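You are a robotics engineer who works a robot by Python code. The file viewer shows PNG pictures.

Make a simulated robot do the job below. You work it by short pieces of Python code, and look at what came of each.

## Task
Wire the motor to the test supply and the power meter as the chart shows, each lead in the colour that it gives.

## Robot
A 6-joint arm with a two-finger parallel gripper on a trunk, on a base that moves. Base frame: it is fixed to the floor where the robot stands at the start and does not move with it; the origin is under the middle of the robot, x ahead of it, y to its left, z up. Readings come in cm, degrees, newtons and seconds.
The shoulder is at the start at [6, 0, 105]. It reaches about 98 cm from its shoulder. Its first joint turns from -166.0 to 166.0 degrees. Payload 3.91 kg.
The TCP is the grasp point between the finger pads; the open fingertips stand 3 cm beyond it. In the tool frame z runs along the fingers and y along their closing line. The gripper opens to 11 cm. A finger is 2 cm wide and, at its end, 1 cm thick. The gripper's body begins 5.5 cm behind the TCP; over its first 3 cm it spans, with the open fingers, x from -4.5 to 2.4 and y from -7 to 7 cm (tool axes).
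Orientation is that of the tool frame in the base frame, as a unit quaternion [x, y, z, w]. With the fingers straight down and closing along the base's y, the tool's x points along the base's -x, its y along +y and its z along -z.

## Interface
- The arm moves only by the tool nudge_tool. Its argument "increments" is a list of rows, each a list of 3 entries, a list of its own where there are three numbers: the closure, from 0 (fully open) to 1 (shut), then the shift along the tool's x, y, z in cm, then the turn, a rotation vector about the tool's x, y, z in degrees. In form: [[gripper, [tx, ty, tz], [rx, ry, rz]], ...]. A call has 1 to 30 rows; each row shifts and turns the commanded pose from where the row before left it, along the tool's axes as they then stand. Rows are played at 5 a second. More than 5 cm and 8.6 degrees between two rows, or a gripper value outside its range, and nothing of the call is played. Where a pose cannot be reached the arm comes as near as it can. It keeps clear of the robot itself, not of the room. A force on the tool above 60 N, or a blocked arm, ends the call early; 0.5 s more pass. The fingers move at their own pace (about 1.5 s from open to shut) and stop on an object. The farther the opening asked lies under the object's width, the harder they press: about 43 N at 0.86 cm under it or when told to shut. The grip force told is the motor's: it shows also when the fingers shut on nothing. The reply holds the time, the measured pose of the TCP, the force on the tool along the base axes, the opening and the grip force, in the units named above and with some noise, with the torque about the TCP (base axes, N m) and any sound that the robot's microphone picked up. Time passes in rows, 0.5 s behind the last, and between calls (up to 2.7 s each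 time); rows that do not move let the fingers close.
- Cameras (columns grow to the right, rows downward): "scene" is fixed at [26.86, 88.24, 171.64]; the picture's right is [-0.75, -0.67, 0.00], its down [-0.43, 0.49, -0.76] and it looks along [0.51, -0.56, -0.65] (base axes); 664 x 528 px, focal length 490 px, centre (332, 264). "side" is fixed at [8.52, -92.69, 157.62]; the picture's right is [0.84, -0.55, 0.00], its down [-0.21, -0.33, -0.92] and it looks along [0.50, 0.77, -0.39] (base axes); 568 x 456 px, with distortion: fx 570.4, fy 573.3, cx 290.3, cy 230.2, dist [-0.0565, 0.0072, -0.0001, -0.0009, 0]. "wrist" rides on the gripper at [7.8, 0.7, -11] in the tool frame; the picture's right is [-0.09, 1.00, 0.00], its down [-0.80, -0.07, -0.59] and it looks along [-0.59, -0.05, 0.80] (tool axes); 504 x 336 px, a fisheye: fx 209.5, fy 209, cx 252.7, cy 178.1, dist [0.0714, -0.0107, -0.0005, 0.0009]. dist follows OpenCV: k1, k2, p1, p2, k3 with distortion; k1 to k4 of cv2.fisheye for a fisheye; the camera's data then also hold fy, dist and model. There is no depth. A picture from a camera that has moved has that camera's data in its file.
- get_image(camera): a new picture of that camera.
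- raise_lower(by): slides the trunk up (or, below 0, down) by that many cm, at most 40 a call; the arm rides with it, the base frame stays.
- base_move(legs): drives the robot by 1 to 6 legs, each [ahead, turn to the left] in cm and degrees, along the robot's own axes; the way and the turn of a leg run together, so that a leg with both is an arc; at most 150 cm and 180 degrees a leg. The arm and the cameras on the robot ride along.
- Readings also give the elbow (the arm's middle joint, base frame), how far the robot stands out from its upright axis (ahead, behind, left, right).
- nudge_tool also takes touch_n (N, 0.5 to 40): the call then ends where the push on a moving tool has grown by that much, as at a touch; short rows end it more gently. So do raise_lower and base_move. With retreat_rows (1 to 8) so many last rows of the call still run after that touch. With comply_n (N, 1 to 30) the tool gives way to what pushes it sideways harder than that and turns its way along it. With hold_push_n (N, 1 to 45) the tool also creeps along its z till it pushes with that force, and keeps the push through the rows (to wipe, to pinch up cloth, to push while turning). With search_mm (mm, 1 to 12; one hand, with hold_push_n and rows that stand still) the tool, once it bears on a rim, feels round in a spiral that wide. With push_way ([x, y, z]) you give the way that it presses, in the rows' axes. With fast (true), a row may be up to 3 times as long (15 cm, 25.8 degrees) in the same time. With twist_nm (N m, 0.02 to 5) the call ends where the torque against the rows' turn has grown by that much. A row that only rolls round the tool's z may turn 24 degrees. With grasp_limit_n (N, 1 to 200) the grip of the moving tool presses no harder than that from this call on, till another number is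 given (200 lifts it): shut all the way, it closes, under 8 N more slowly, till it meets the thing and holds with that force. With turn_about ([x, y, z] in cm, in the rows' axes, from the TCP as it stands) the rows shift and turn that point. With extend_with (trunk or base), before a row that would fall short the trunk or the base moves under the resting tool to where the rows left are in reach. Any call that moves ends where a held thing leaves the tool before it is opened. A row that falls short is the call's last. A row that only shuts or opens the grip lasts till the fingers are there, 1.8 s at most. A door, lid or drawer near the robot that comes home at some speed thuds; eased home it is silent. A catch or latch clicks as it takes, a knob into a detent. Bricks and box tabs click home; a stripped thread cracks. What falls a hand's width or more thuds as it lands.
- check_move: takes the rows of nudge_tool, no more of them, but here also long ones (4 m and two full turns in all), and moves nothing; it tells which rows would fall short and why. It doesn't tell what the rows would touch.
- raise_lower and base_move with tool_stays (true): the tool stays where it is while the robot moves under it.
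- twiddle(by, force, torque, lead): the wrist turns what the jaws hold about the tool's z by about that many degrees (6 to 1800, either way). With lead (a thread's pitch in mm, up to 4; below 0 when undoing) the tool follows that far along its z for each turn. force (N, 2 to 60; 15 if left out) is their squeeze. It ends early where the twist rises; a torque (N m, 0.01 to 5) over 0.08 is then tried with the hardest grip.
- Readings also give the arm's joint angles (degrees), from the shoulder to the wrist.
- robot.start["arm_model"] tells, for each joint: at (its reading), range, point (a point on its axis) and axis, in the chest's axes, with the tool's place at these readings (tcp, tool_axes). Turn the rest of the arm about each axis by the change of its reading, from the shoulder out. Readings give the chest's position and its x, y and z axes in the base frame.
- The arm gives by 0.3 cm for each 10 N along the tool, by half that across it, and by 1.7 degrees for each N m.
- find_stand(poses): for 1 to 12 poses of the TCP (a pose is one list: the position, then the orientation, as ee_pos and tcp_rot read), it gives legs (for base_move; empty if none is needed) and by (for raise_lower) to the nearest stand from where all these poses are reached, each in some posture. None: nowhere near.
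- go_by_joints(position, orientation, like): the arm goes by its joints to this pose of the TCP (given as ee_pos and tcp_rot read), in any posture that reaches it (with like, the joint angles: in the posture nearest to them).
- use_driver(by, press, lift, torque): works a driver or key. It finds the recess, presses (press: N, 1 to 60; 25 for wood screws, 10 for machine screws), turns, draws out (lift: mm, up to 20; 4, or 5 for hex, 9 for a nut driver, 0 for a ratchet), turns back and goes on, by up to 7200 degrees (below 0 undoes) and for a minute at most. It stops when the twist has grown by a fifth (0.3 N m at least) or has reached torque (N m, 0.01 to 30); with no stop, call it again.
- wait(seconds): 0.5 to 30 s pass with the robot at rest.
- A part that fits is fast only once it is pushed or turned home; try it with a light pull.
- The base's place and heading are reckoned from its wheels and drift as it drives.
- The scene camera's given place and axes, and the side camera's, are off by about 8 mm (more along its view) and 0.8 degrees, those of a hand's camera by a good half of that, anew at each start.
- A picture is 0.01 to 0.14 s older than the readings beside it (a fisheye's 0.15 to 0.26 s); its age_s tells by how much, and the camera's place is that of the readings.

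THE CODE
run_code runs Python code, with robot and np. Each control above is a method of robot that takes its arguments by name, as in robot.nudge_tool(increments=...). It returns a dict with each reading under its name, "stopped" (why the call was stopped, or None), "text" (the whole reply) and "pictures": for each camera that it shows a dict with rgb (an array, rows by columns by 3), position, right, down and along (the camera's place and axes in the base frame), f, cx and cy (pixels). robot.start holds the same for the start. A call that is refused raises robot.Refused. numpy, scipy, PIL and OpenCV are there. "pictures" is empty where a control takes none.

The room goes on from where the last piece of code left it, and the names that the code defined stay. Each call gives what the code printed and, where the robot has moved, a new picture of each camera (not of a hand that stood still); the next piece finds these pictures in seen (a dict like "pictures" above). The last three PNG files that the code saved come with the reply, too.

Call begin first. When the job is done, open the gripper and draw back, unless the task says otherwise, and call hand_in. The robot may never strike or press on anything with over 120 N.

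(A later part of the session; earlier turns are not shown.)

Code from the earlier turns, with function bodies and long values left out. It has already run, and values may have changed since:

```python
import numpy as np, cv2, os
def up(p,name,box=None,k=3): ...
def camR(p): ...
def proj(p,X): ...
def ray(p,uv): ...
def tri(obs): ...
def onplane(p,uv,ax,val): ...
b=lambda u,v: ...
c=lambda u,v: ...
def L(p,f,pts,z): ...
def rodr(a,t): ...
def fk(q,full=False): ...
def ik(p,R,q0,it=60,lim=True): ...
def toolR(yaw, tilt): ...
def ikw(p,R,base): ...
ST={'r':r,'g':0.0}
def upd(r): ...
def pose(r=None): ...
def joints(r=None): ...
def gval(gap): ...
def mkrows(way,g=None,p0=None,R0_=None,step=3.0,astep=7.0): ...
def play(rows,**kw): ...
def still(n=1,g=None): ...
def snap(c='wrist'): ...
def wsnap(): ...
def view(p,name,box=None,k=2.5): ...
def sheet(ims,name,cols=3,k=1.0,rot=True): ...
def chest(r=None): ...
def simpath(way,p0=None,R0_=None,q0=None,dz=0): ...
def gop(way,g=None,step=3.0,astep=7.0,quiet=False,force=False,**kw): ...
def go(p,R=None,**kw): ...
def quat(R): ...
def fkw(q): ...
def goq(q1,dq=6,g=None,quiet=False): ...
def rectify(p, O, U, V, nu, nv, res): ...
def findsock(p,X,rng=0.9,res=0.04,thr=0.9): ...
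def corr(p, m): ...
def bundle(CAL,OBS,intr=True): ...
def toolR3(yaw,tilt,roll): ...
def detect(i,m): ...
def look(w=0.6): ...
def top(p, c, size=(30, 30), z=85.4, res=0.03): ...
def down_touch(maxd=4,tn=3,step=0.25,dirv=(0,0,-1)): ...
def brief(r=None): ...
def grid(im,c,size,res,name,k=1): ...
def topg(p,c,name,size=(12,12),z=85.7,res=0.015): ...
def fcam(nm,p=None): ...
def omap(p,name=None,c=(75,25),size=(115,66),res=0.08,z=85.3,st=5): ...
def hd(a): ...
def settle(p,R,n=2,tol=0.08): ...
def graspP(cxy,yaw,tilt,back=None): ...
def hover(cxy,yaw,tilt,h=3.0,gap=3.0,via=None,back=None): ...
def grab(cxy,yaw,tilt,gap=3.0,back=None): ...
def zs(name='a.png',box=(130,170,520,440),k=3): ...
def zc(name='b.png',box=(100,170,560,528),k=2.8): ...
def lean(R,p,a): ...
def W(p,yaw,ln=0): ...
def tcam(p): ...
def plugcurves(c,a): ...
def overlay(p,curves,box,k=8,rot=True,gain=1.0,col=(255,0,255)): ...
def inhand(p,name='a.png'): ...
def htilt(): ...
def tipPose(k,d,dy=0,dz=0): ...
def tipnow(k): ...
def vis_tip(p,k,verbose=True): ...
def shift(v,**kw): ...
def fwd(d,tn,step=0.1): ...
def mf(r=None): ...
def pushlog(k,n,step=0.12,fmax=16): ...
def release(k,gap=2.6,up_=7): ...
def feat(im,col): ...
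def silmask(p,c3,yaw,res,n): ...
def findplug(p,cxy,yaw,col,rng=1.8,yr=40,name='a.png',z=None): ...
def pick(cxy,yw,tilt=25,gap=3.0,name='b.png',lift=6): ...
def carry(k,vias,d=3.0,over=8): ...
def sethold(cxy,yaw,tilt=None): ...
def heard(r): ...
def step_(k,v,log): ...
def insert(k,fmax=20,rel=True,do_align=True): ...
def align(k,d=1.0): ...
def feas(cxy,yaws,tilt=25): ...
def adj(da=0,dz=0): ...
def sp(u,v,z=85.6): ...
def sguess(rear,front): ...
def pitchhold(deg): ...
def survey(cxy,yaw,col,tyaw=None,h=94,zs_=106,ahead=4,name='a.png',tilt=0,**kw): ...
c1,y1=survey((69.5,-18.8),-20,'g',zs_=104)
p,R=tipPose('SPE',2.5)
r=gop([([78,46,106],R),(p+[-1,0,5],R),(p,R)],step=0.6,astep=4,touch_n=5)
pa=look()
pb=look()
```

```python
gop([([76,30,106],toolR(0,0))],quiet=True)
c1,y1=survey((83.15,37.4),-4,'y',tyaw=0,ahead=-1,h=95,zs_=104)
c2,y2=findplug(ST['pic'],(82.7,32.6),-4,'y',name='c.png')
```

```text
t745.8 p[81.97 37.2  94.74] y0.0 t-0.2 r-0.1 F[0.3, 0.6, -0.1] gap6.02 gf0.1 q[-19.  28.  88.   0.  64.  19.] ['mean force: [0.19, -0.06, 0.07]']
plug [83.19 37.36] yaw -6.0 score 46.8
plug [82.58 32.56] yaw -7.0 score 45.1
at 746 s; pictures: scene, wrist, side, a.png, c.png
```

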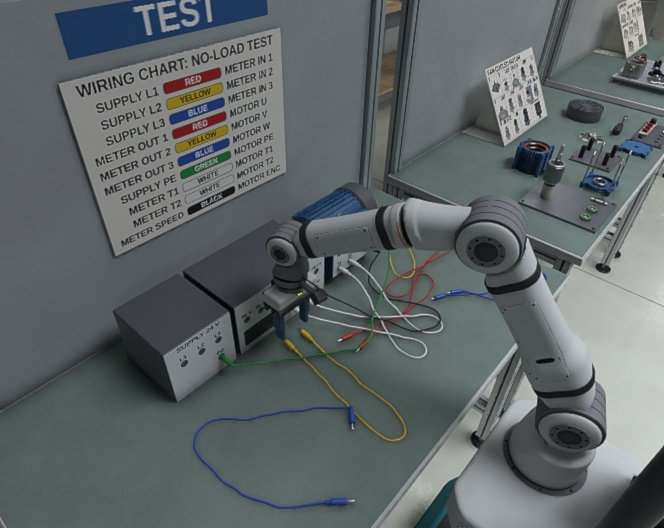

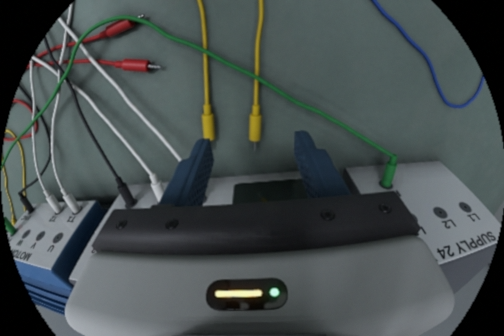

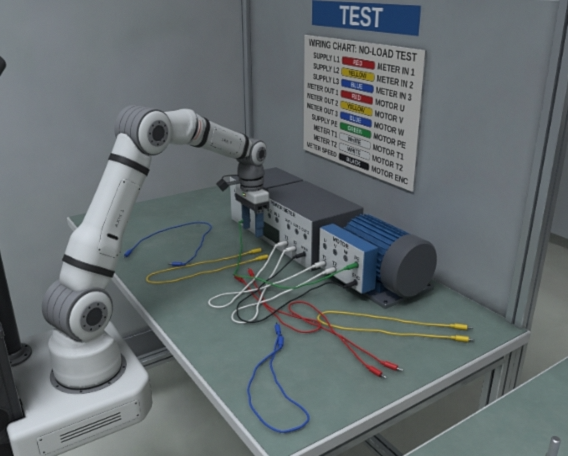

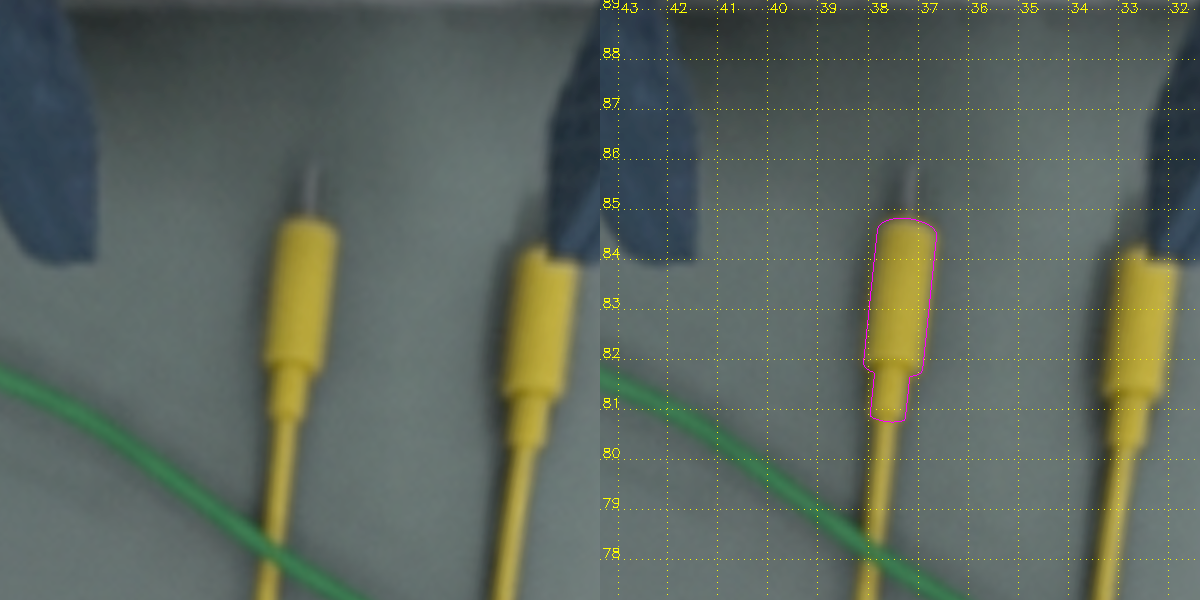

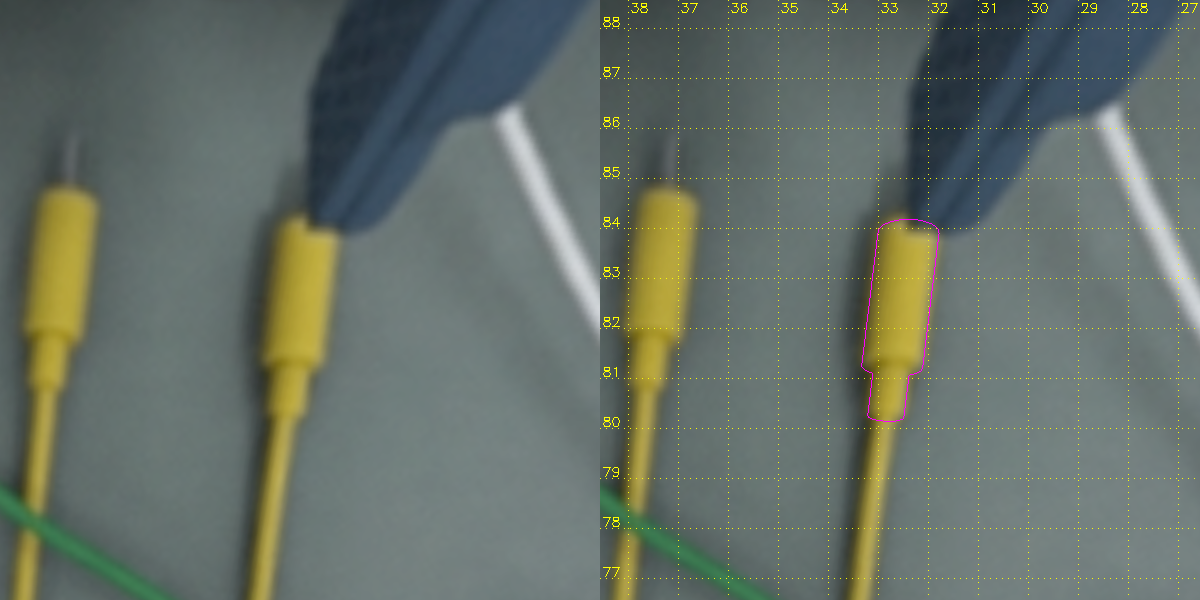

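```python
pick(c1,y1,gap=2.6,lift=6)
p,R=tipPose('L2',2.5)
r=gop([([81,42,99],R),(p+[0,0,1.5],R),(p,R)],step=0.6,astep=4,touch_n=5)
zs('a.png',(110,150,400,340),4)
```

```text
t751.8 p[81.8  37.57 88.22] y-6.3 t25.2 r-0.2 F[0.6, 0.5, 0.7] gap2.64 gf0.1 q[-24.  24. 109. -28.  27.  54.] ["stopped in row 8: the force on the tool changed by as much as was asked; the commanded pose now lies on the row's line, as far along as the tool got"]
above table 0.1
t753.0 p[81.77 37.52 88.19] y-6.3 t25.2 r-0.2 F[-0.6, 0.2, 0.3] gap1.02 gf42.8 q[-24.  24. 110. -28.  27.  54.] ['mean force: [-0.17, 0.32, 0.72]']
held centre [-0.22  0.    2.89] along 1.43 tilt 25.2
t755.3 p[81.91 37.56 94.23] y-6.3 t25.2 r-0.2 F[-0.2, -0.5, 0.1] gap1.02 gf42.5 q[-24.  20. 106. -22.  35.  46.] ['mean force: [-0.22, 0.16, -0.3]']
t765.4 p[82.86 55.67 96.82] y0.4 t25.1 r-0.1 F[-0.5, -0.3, -0.7] gap1.02 gf43.1 q[-38.  31.  83. -21.  48.  50.]
at 766 s; pictures: scene, wrist, side, b.png, a.png
```

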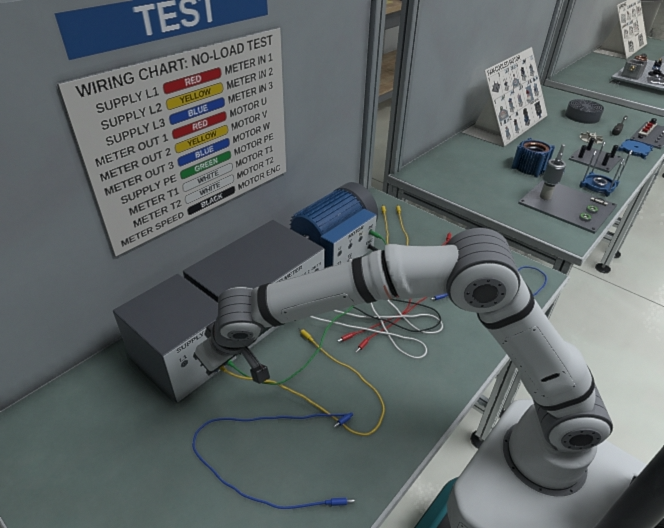

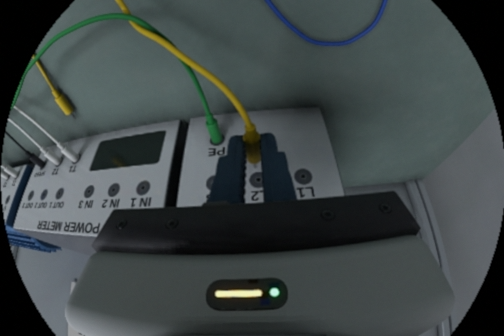

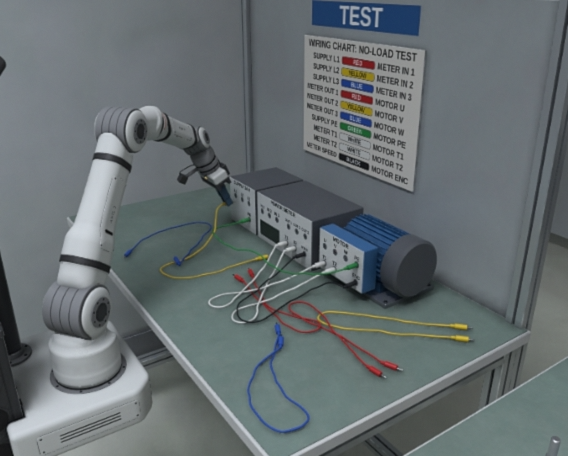

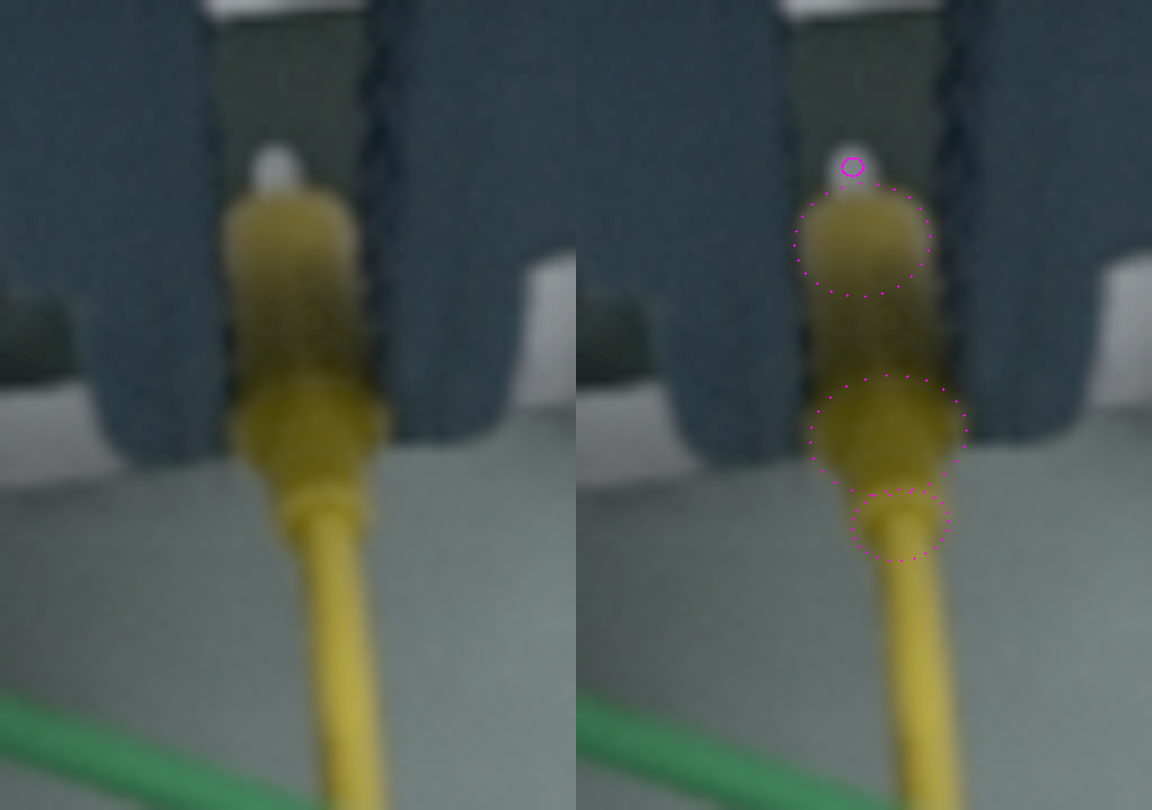

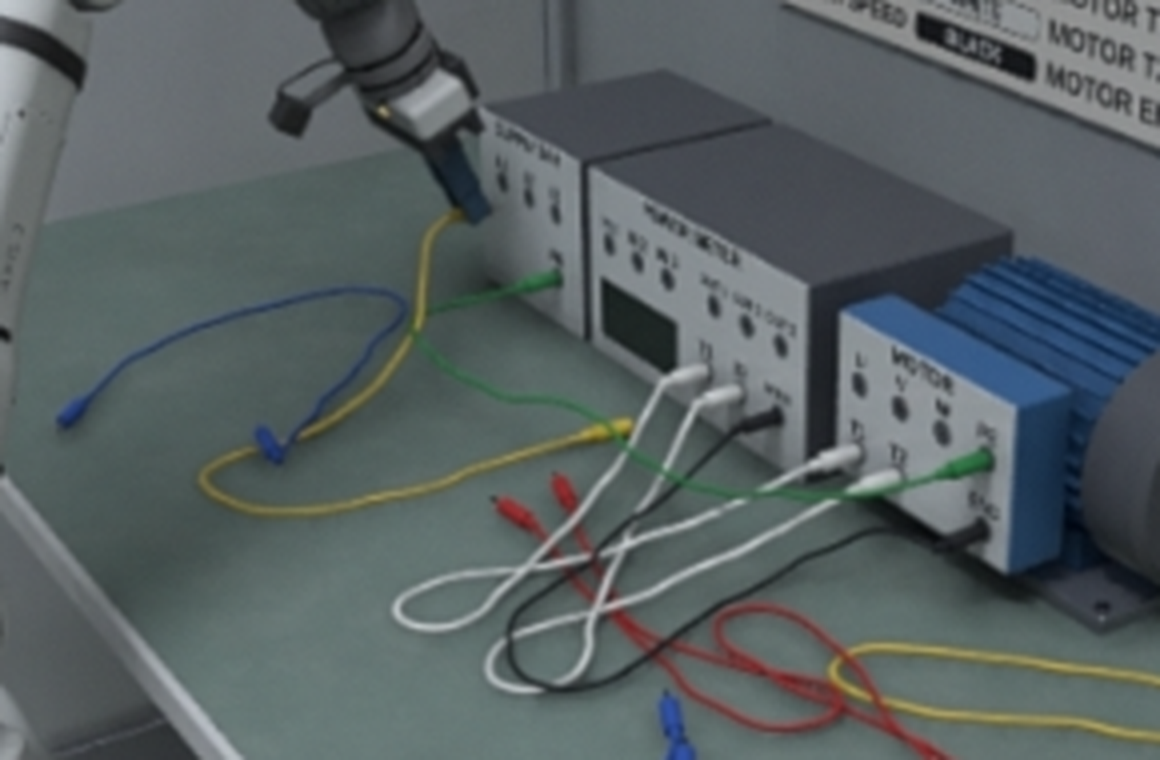

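```python
ok=insert('L2')
pa=look(); view(pa,'b.png',(100,0,400,200),3)
gop([([78,45,108],toolR(0,10)),([78,36,103],toolR(0,0))],g=0.0); pa=look()
omap(pa,'a.png',(75,38),(50,32),0.037); zs('c.png',(110,150,400,340),4)
```

```text
seen [('L1', [-0.05, -0.01]), ('IN1', [-0.03, -0.02]), ('IN2', [-0.0, -0.02]), ('IN3', [0.01, -0.02])] tip off [-0.85 -0.01  0.04]
first [0.19 0.03 0.05] [-2.1  0.7 -2.4] [] stopped=False | 0.33:-3,-1,-2 | 0.49:-2,-0,-2 | 0.63:-3,-1,-2 | 0.68:-5,-2,-2 | 0.74:-7,-1,-1 | 0.82:-9,-1,-3 | 1.21:-9,-1,-2 | 1.18:-8,-0,-1heard: snap | 1.21:-11,-0,-2 | 1.20:-15,-0,-1
pull 1.21:-10,-1,-2 | 1.21:-8,-1,-2 | 1.20:-1,-1,-1 | 1.20:-0,-0,-0 | 1.21:3,0,1 | 1.21:0,0,1
SEATED L2 1.2
t790.9 p[ 83.41  55.86 107.06] y0.8 t25.3 r0.0 F[0.4, -0.7, 0.0] gap2.64 gf0.0 q[-38.  28.  71. -17.  62.  44.] 
t794.1 p[ 77.67  36.05 102.83] y-0.1 t-0.6 r-0.0 F[-0.5, 0.1, -0.1] gap11.0 gf0.1 q[-19.  18.  90.   0.  72.  20.]
at 795 s; pictures: scene, wrist, side, b.png, a.png, c.png
```

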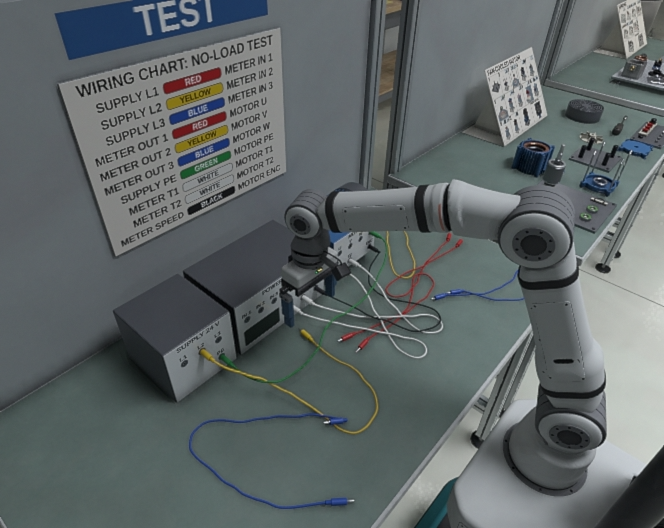

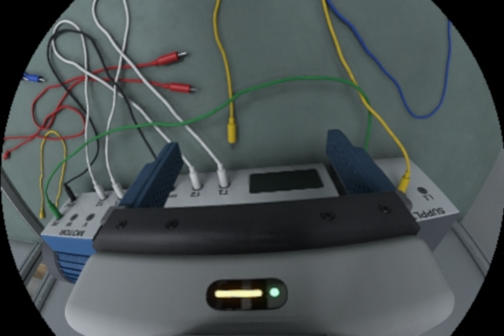

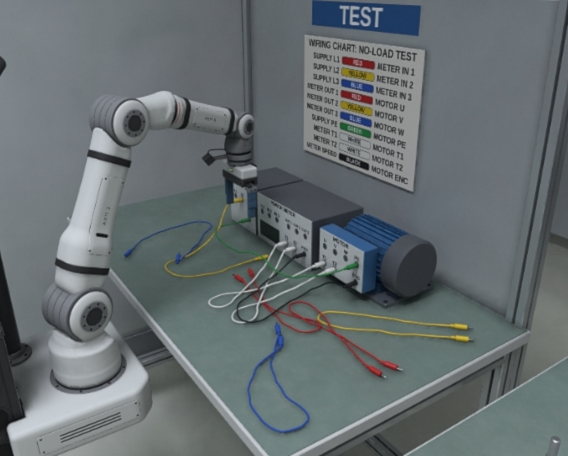

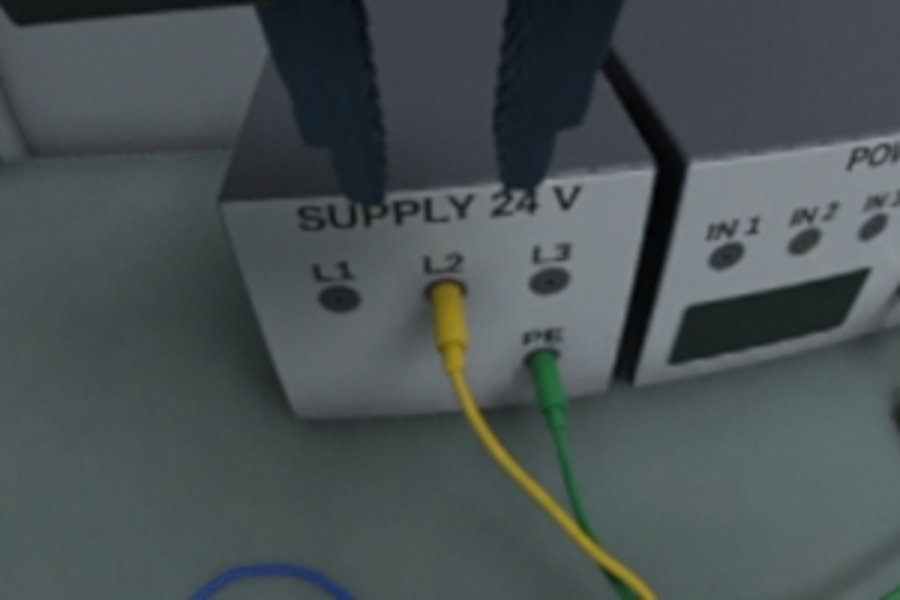

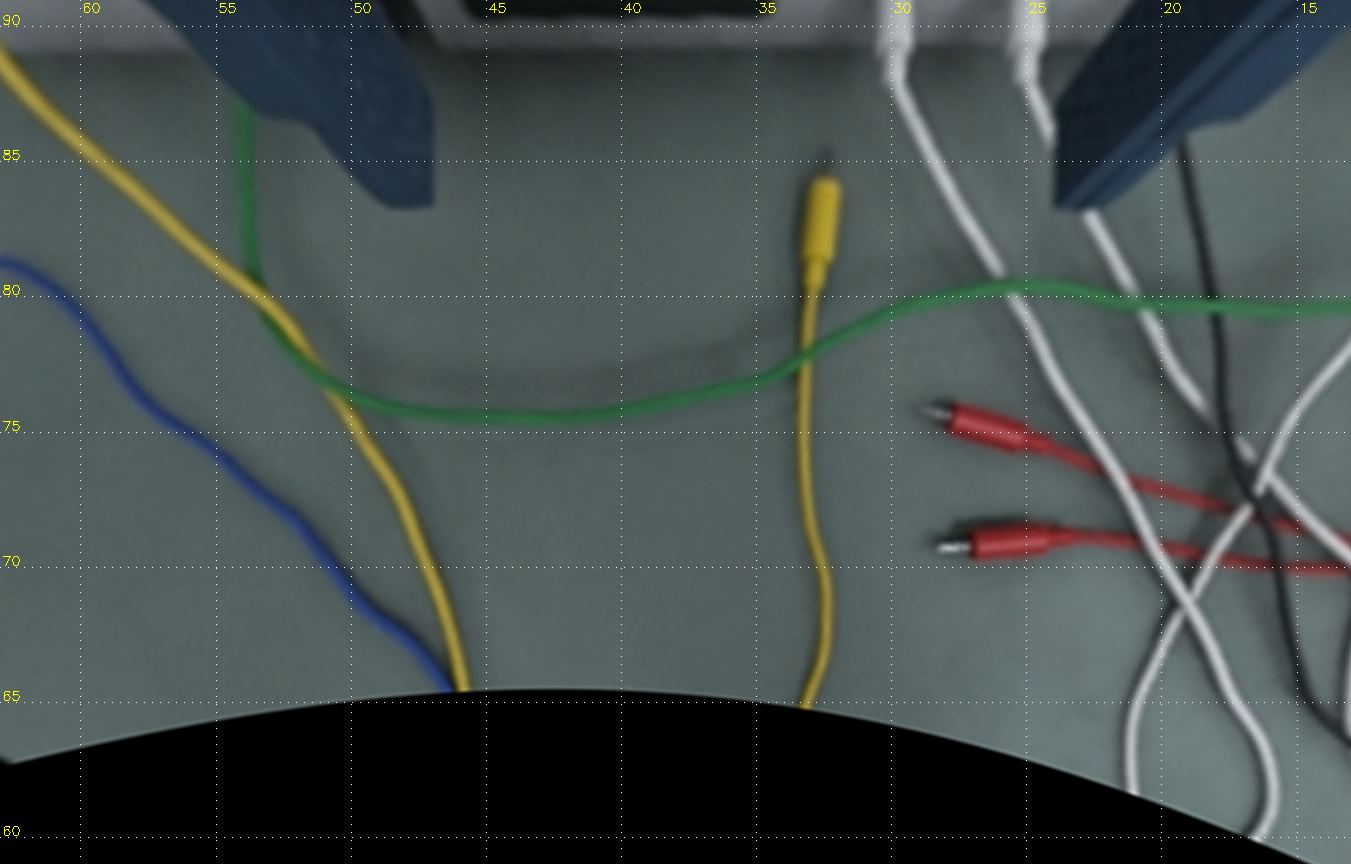

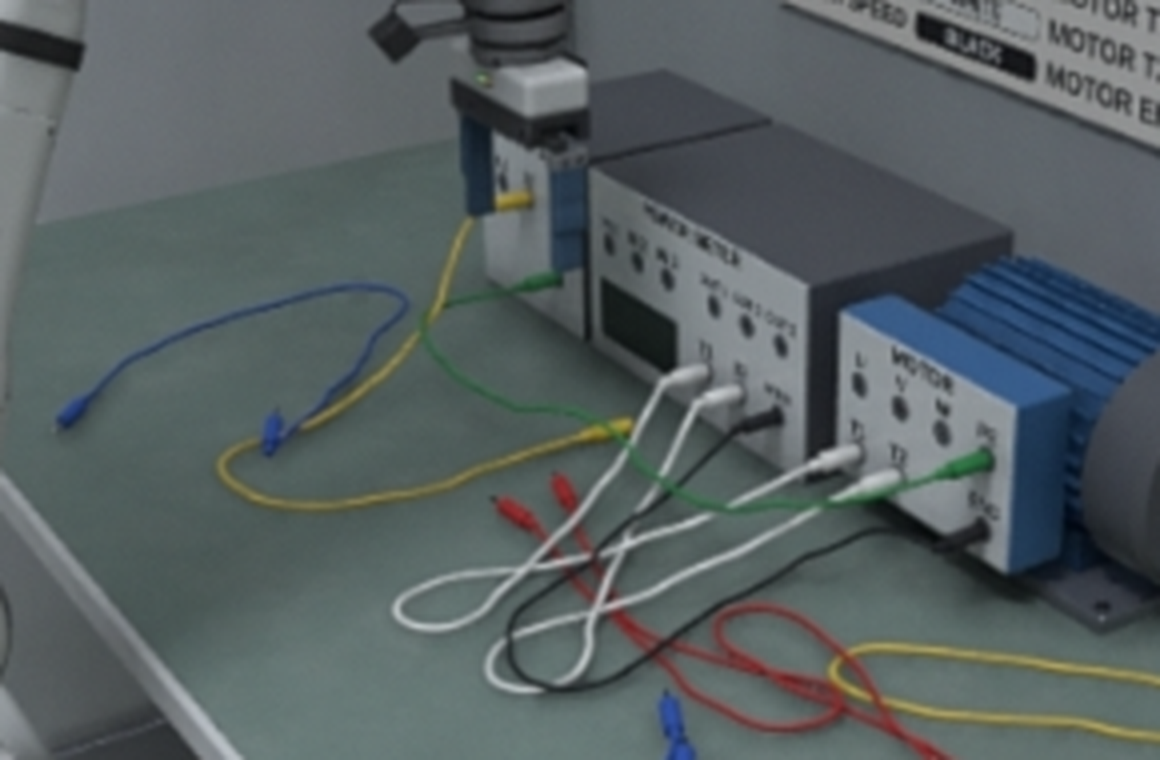

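```python
c2,y2=findplug(pa,(82.6,32.6),-7,'y',name=None,rng=0.8,yr=10)
c2=(c2+np.array([82.65,32.58]))/2
go([80,33,98],toolR(y2,25),g=gval(2.4),quiet=True)
pick(c2,y2,gap=2.4,lift=7)
p,R=tipPose('IN2',2.0)
r=gop([([82,36,98],R),(p,R)],step=0.6,astep=4,touch_n=5)
zs('a.png',(110,150,400,340),4)
```

```text
plug [82.56 32.64] yaw -8.0 score 38.8
t801.3 p[81.08 32.67 88.13] y-8.0 t25.0 r0.0 F[-0.1, 0.1, 1.9] gap2.42 gf0.0 q[-19.  21. 114. -28.  25.  51.] ["stopped in row 7: the force on the tool changed by as much as was asked; the commanded pose now lies on the row's line, as far along as the tool got"]
above table 0.01
t802.4 p[81.08 32.68 88.13] y-8.0 t25.0 r0.0 F[0.9, 0.4, 0.9] gap1.05 gf43.0 q[-19.  21. 114. -28.  25.  51.] ['mean force: [0.0, 0.09, 0.86]']
held centre [-0.31  0.    2.93] along 1.52 tilt 25.0
t804.9 p[81.08 32.61 95.19] y-8.0 t25.0 r0.0 F[0.9, -0.1, -0.8] gap1.05 gf42.8 q[-19.  16. 110. -20.  34.  42.] ['mean force: [-0.3, 0.03, -0.17]']
t808.8 p[82.96 39.91 97.1 ] y0.4 t25.2 r-0.2 F[0.1, -0.3, -0.2] gap1.05 gf43.1 q[-24.  20. 100. -17.  38.  36.]
at 809 s; pictures: scene, wrist, side, b.png, a.png
```

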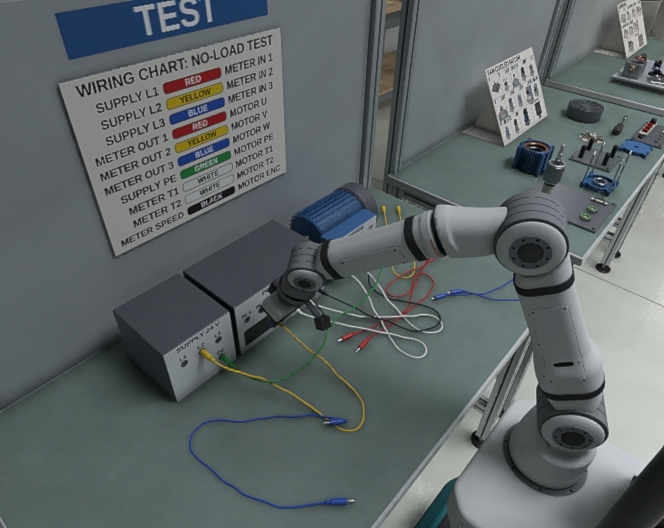

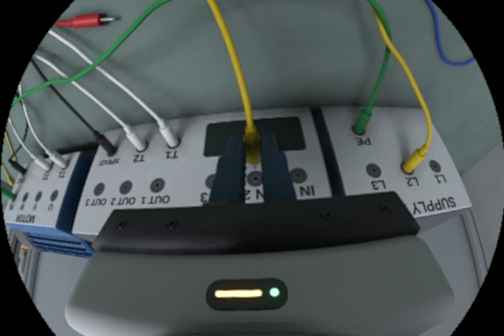

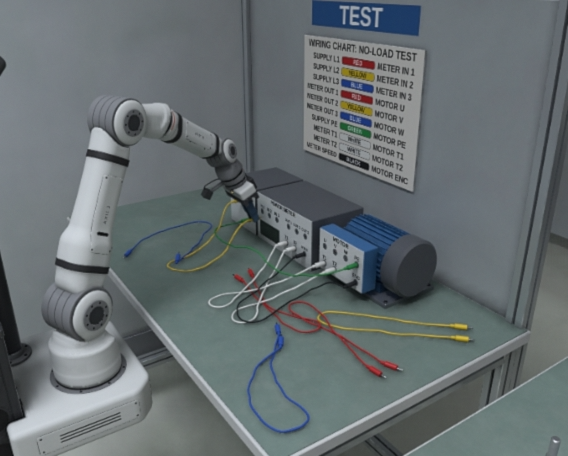

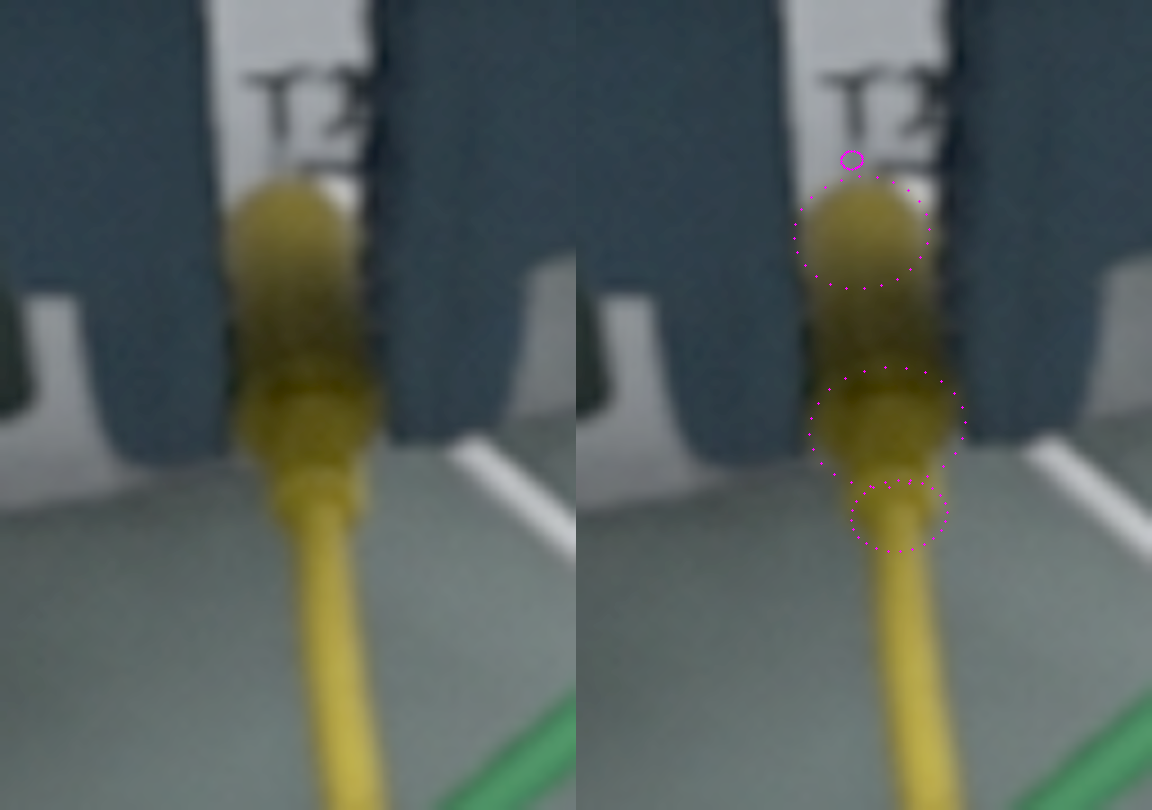

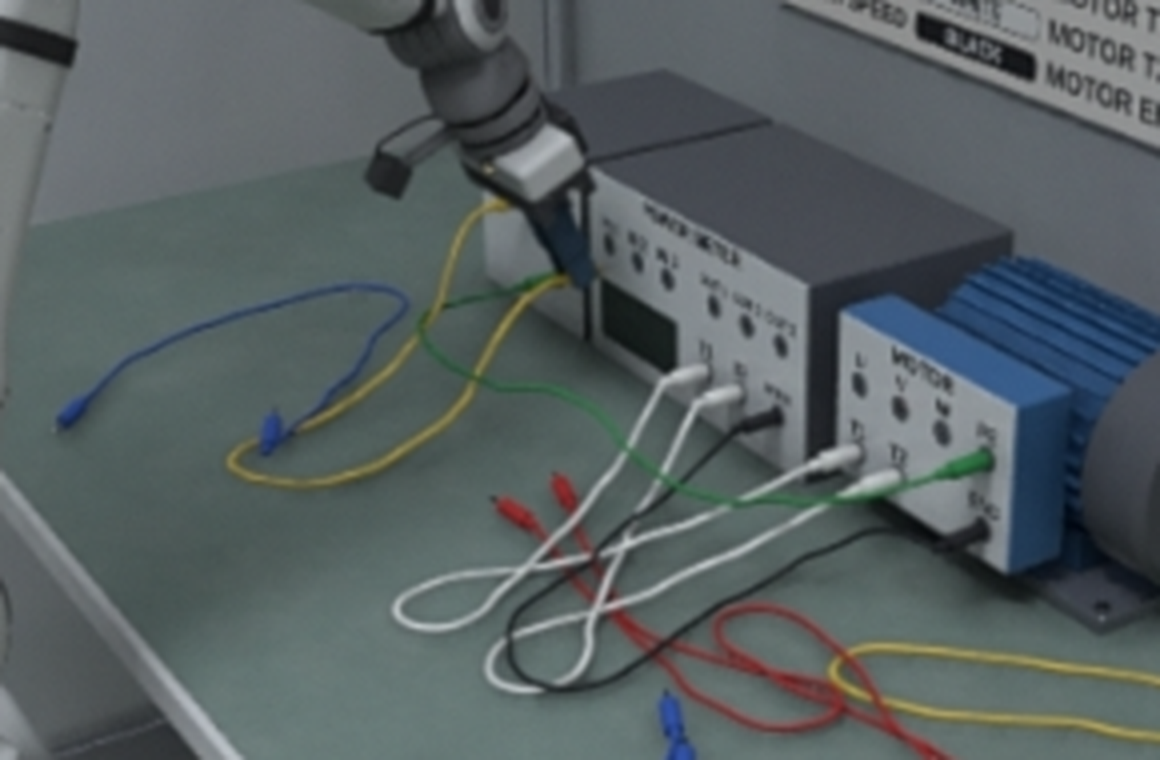

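```python
ok=insert('IN2')
if ok:
    pa=look(); view(pa,'b.png',(100,0,400,200),3)
    c1,y1=survey((75.1,26.5),75,'r',tyaw=75,ahead=3,h=98,zs_=107)
    c2,y2=findplug(ST['pic'],(71.0,25.6),93,'r',name='c.png')
```

```text
seen [('L1', [0.1, -0.08]), ('L3', [0.08, -0.08]), ('IN1', [0.04, -0.06]), ('OUT1', [0.04, -0.05]), ('OUT2', [0.03, -0.05]), ('OUT3', [0.02, -0.04])] tip off [-0.62 -0.11 -0.11]
seen [('L1', [0.07, -0.05]), ('L3', [0.08, -0.06]), ('IN1', [0.07, -0.07]), ('OUT1', [0.05, -0.08]), ('OUT2', [0.04, -0.09]), ('OUT3', [0.02, -0.09])] tip off [-0.63 -0.   -0.  ]
first [ 0.48 -0.08 -0.06] [-2.4  1.2 -2. ] [] stopped=False | 0.60:-5,0,0 | 0.65:-6,0,0 | 0.75:-9,1,1 | 0.81:-11,-1,1 | 1.07:-8,0,0heard: snap | 1.24:-8,0,-0 | 1.23:-13,-1,0
pull 1.24:-10,-1,0 | 1.23:-4,-0,0 | 1.24:-2,1,0 | 1.23:-0,1,0 | 1.24:2,2,1 | 1.23:-0,0,1
SEATED IN2 1.23
t834.4 p[ 83.23  39.76 107.09] y0.6 t24.8 r0.1 F[0.0, 0.8, -0.6] gap2.63 gf0.1 q[-24.  16.  90. -12.  52.  30.] 
t840.2 p[76.03 29.53 98.1 ] y75.1 t0.0 r0.0 F[-0.2, 0.2, -0.1] gap6.06 gf0.0 q[-12.  16. 102.   0.  63. -62.] ['mean force: [0.14, -0.21, 0.08]']
plug [75.14 26.62] yaw 73.0 score 43.1
plug [70.96 25.84] yaw 95.0 score 41.9
at 840 s; pictures: scene, wrist, side, b.png, a.png, c.png
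```

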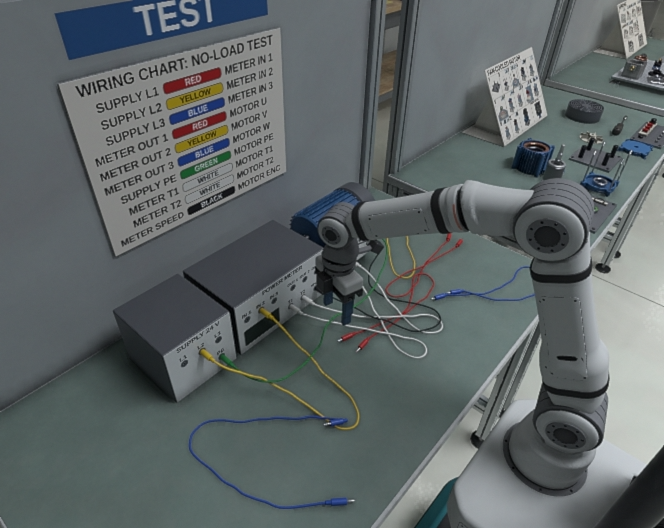

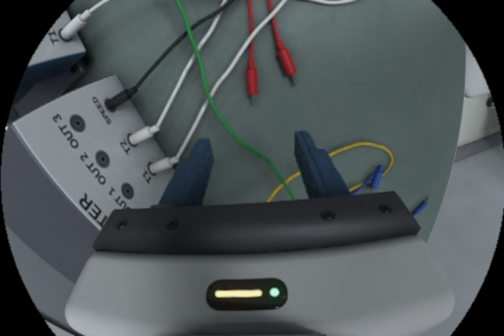

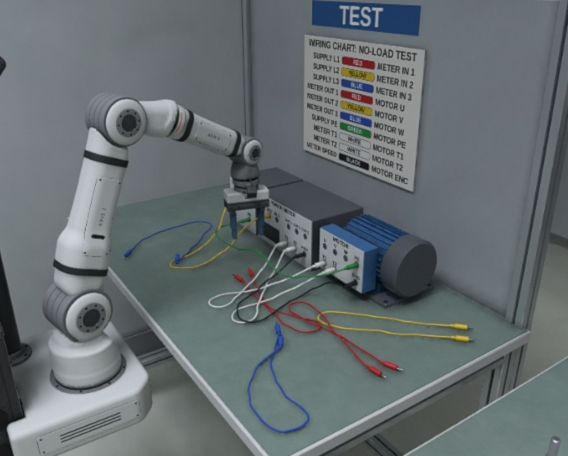

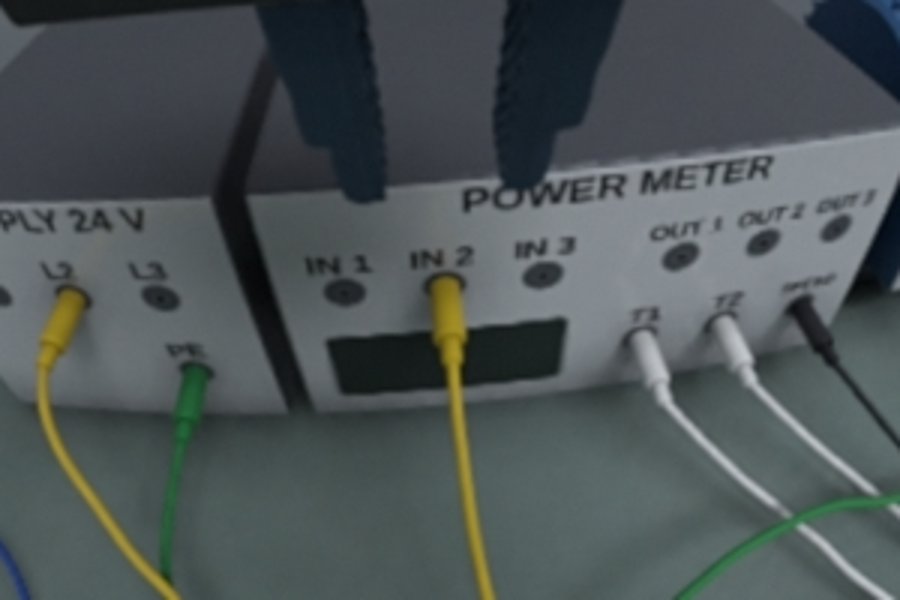

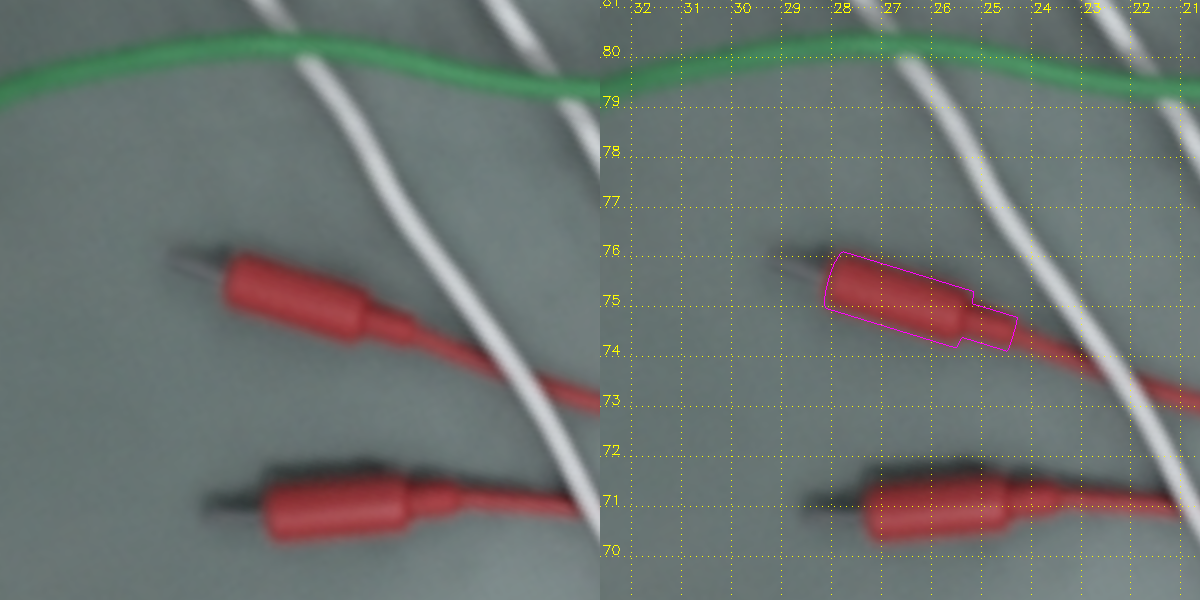

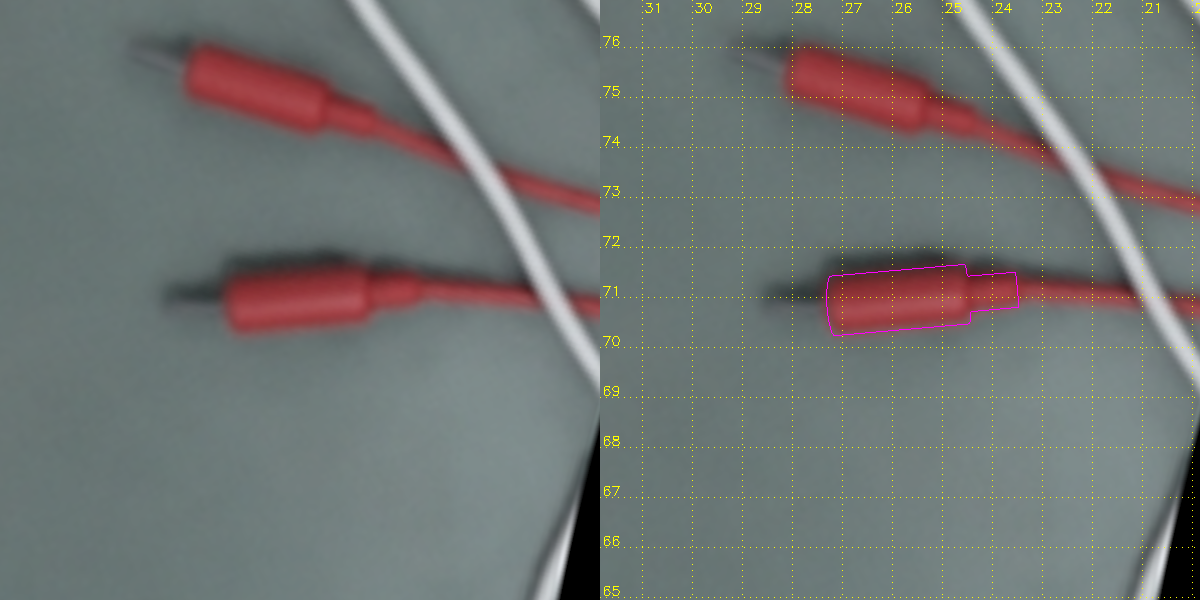

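```python
gop([([74,30,106],None),([62,50,106],toolR(40,0)),([62,52,98],toolR(40,0))],g=0.0); pa=look()
omap(pa,'a.png',(58,52),(32,24),0.025)
feas((51.2,56.7),[-145,-140,-135,-130])
```

```text
t843.4 p[61.76 52.15 97.95] y40.3 t-0.1 r0.1 F[0.6, -0.4, -0.7] gap10.94 gf0.1 q[-44.  14. 104.   0.  62.   5.] 
-145 [ -54.   30.  100.    9.   74. -164.] 0.0
-140 [ -55.   30.  100.    7.   75. -168.] 0.0
-135 [ -56.   30.   99.    5.   75. -171.] 0.0
-130 [ -57.   30.   99.    3.   76. -172.] 0.035
at 844 s; pictures: scene, wrist, side, a.png
```

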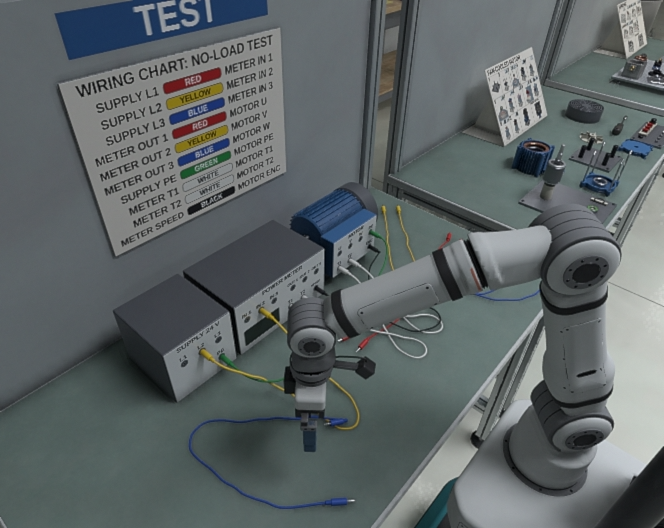

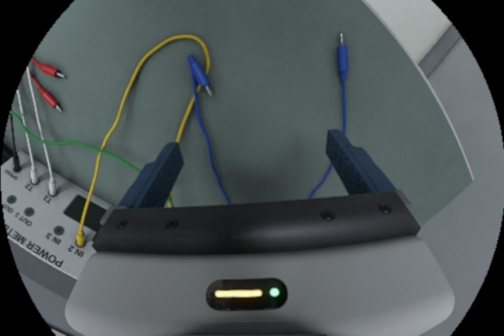

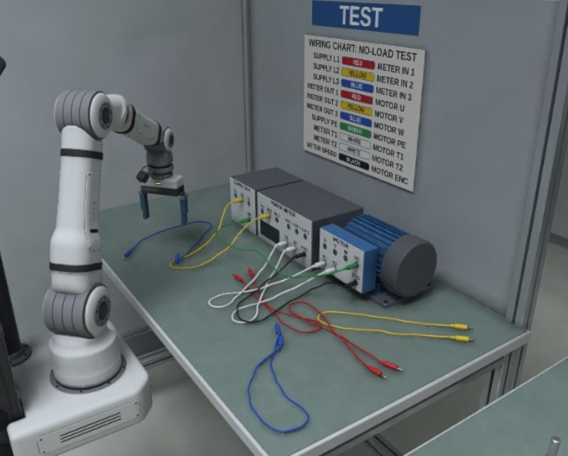

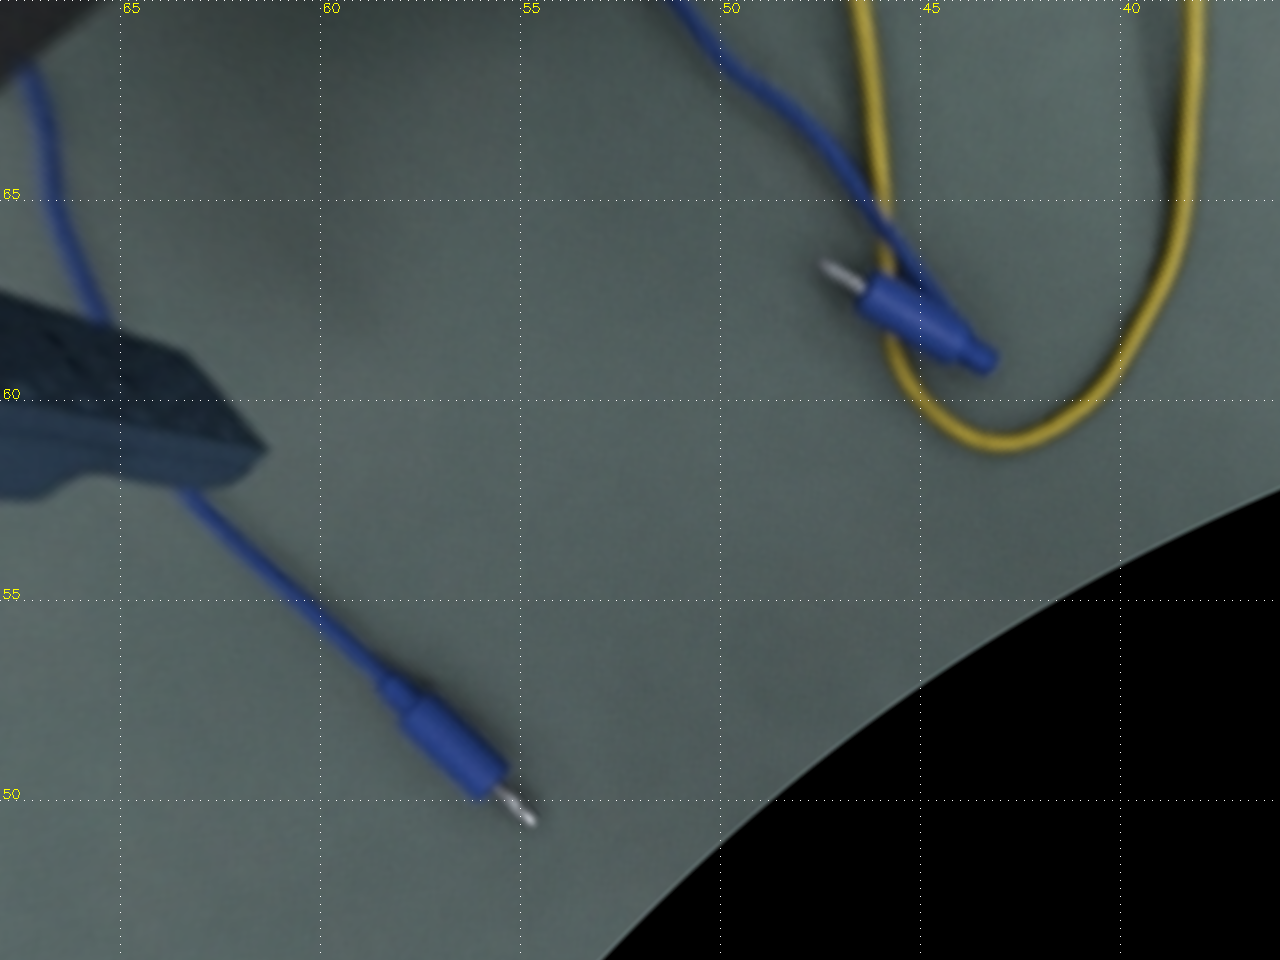

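```python
c1,y1=findplug(pa,(51.3,56.7),-135,'b',name=None,rng=0.8,yr=15)
gop([([58,56,100],toolR(130,0)),([54,58,98],toolR(200,10))],g=gval(3),astep=8)
pick(c1,-141,lift=6)
```

```text
plug [51.38 56.54] yaw -135.0 score 27.1
t848.6 p[54.25 57.78 97.83] y-160.3 t10.0 r0.1 F[-0.6, 0.2, -0.3] gap2.99 gf0.2 q[ -54.   17.  100.    6.   71. -148.] 
t854.4 p[52.48 57.36 88.11] y-141.0 t24.9 r0.0 F[0.5, -0.3, 1.0] gap2.99 gf0.0 q[ -55.   30.  100.    7.   75. -167.] ["stopped in row 7: the force on the tool changed by as much as was asked; the commanded pose now lies on the row's line, as far along as the tool got"]
above table -0.01
t855.5 p[52.5  57.36 88.11] y-141.0 t24.9 r0.0 F[0.4, -0.4, 0.6] gap1.04 gf42.3 q[ -55.   30.  100.    7.   75. -167.] ['mean force: [0.05, -0.25, 0.69]']
held centre [-0.2   0.    2.87] along 1.39 tilt 24.9
t857.9 p[52.31 57.38 94.19] y-141.0 t24.9 r0.0 F[0.4, 0.5, -0.4] gap1.04 gf42.9 q[ -55.   25.   96.    7.   82. -166.] ['mean force: [0.11, 0.15, -0.31]']
at 858 s; pictures: scene, wrist, side, b.png
```

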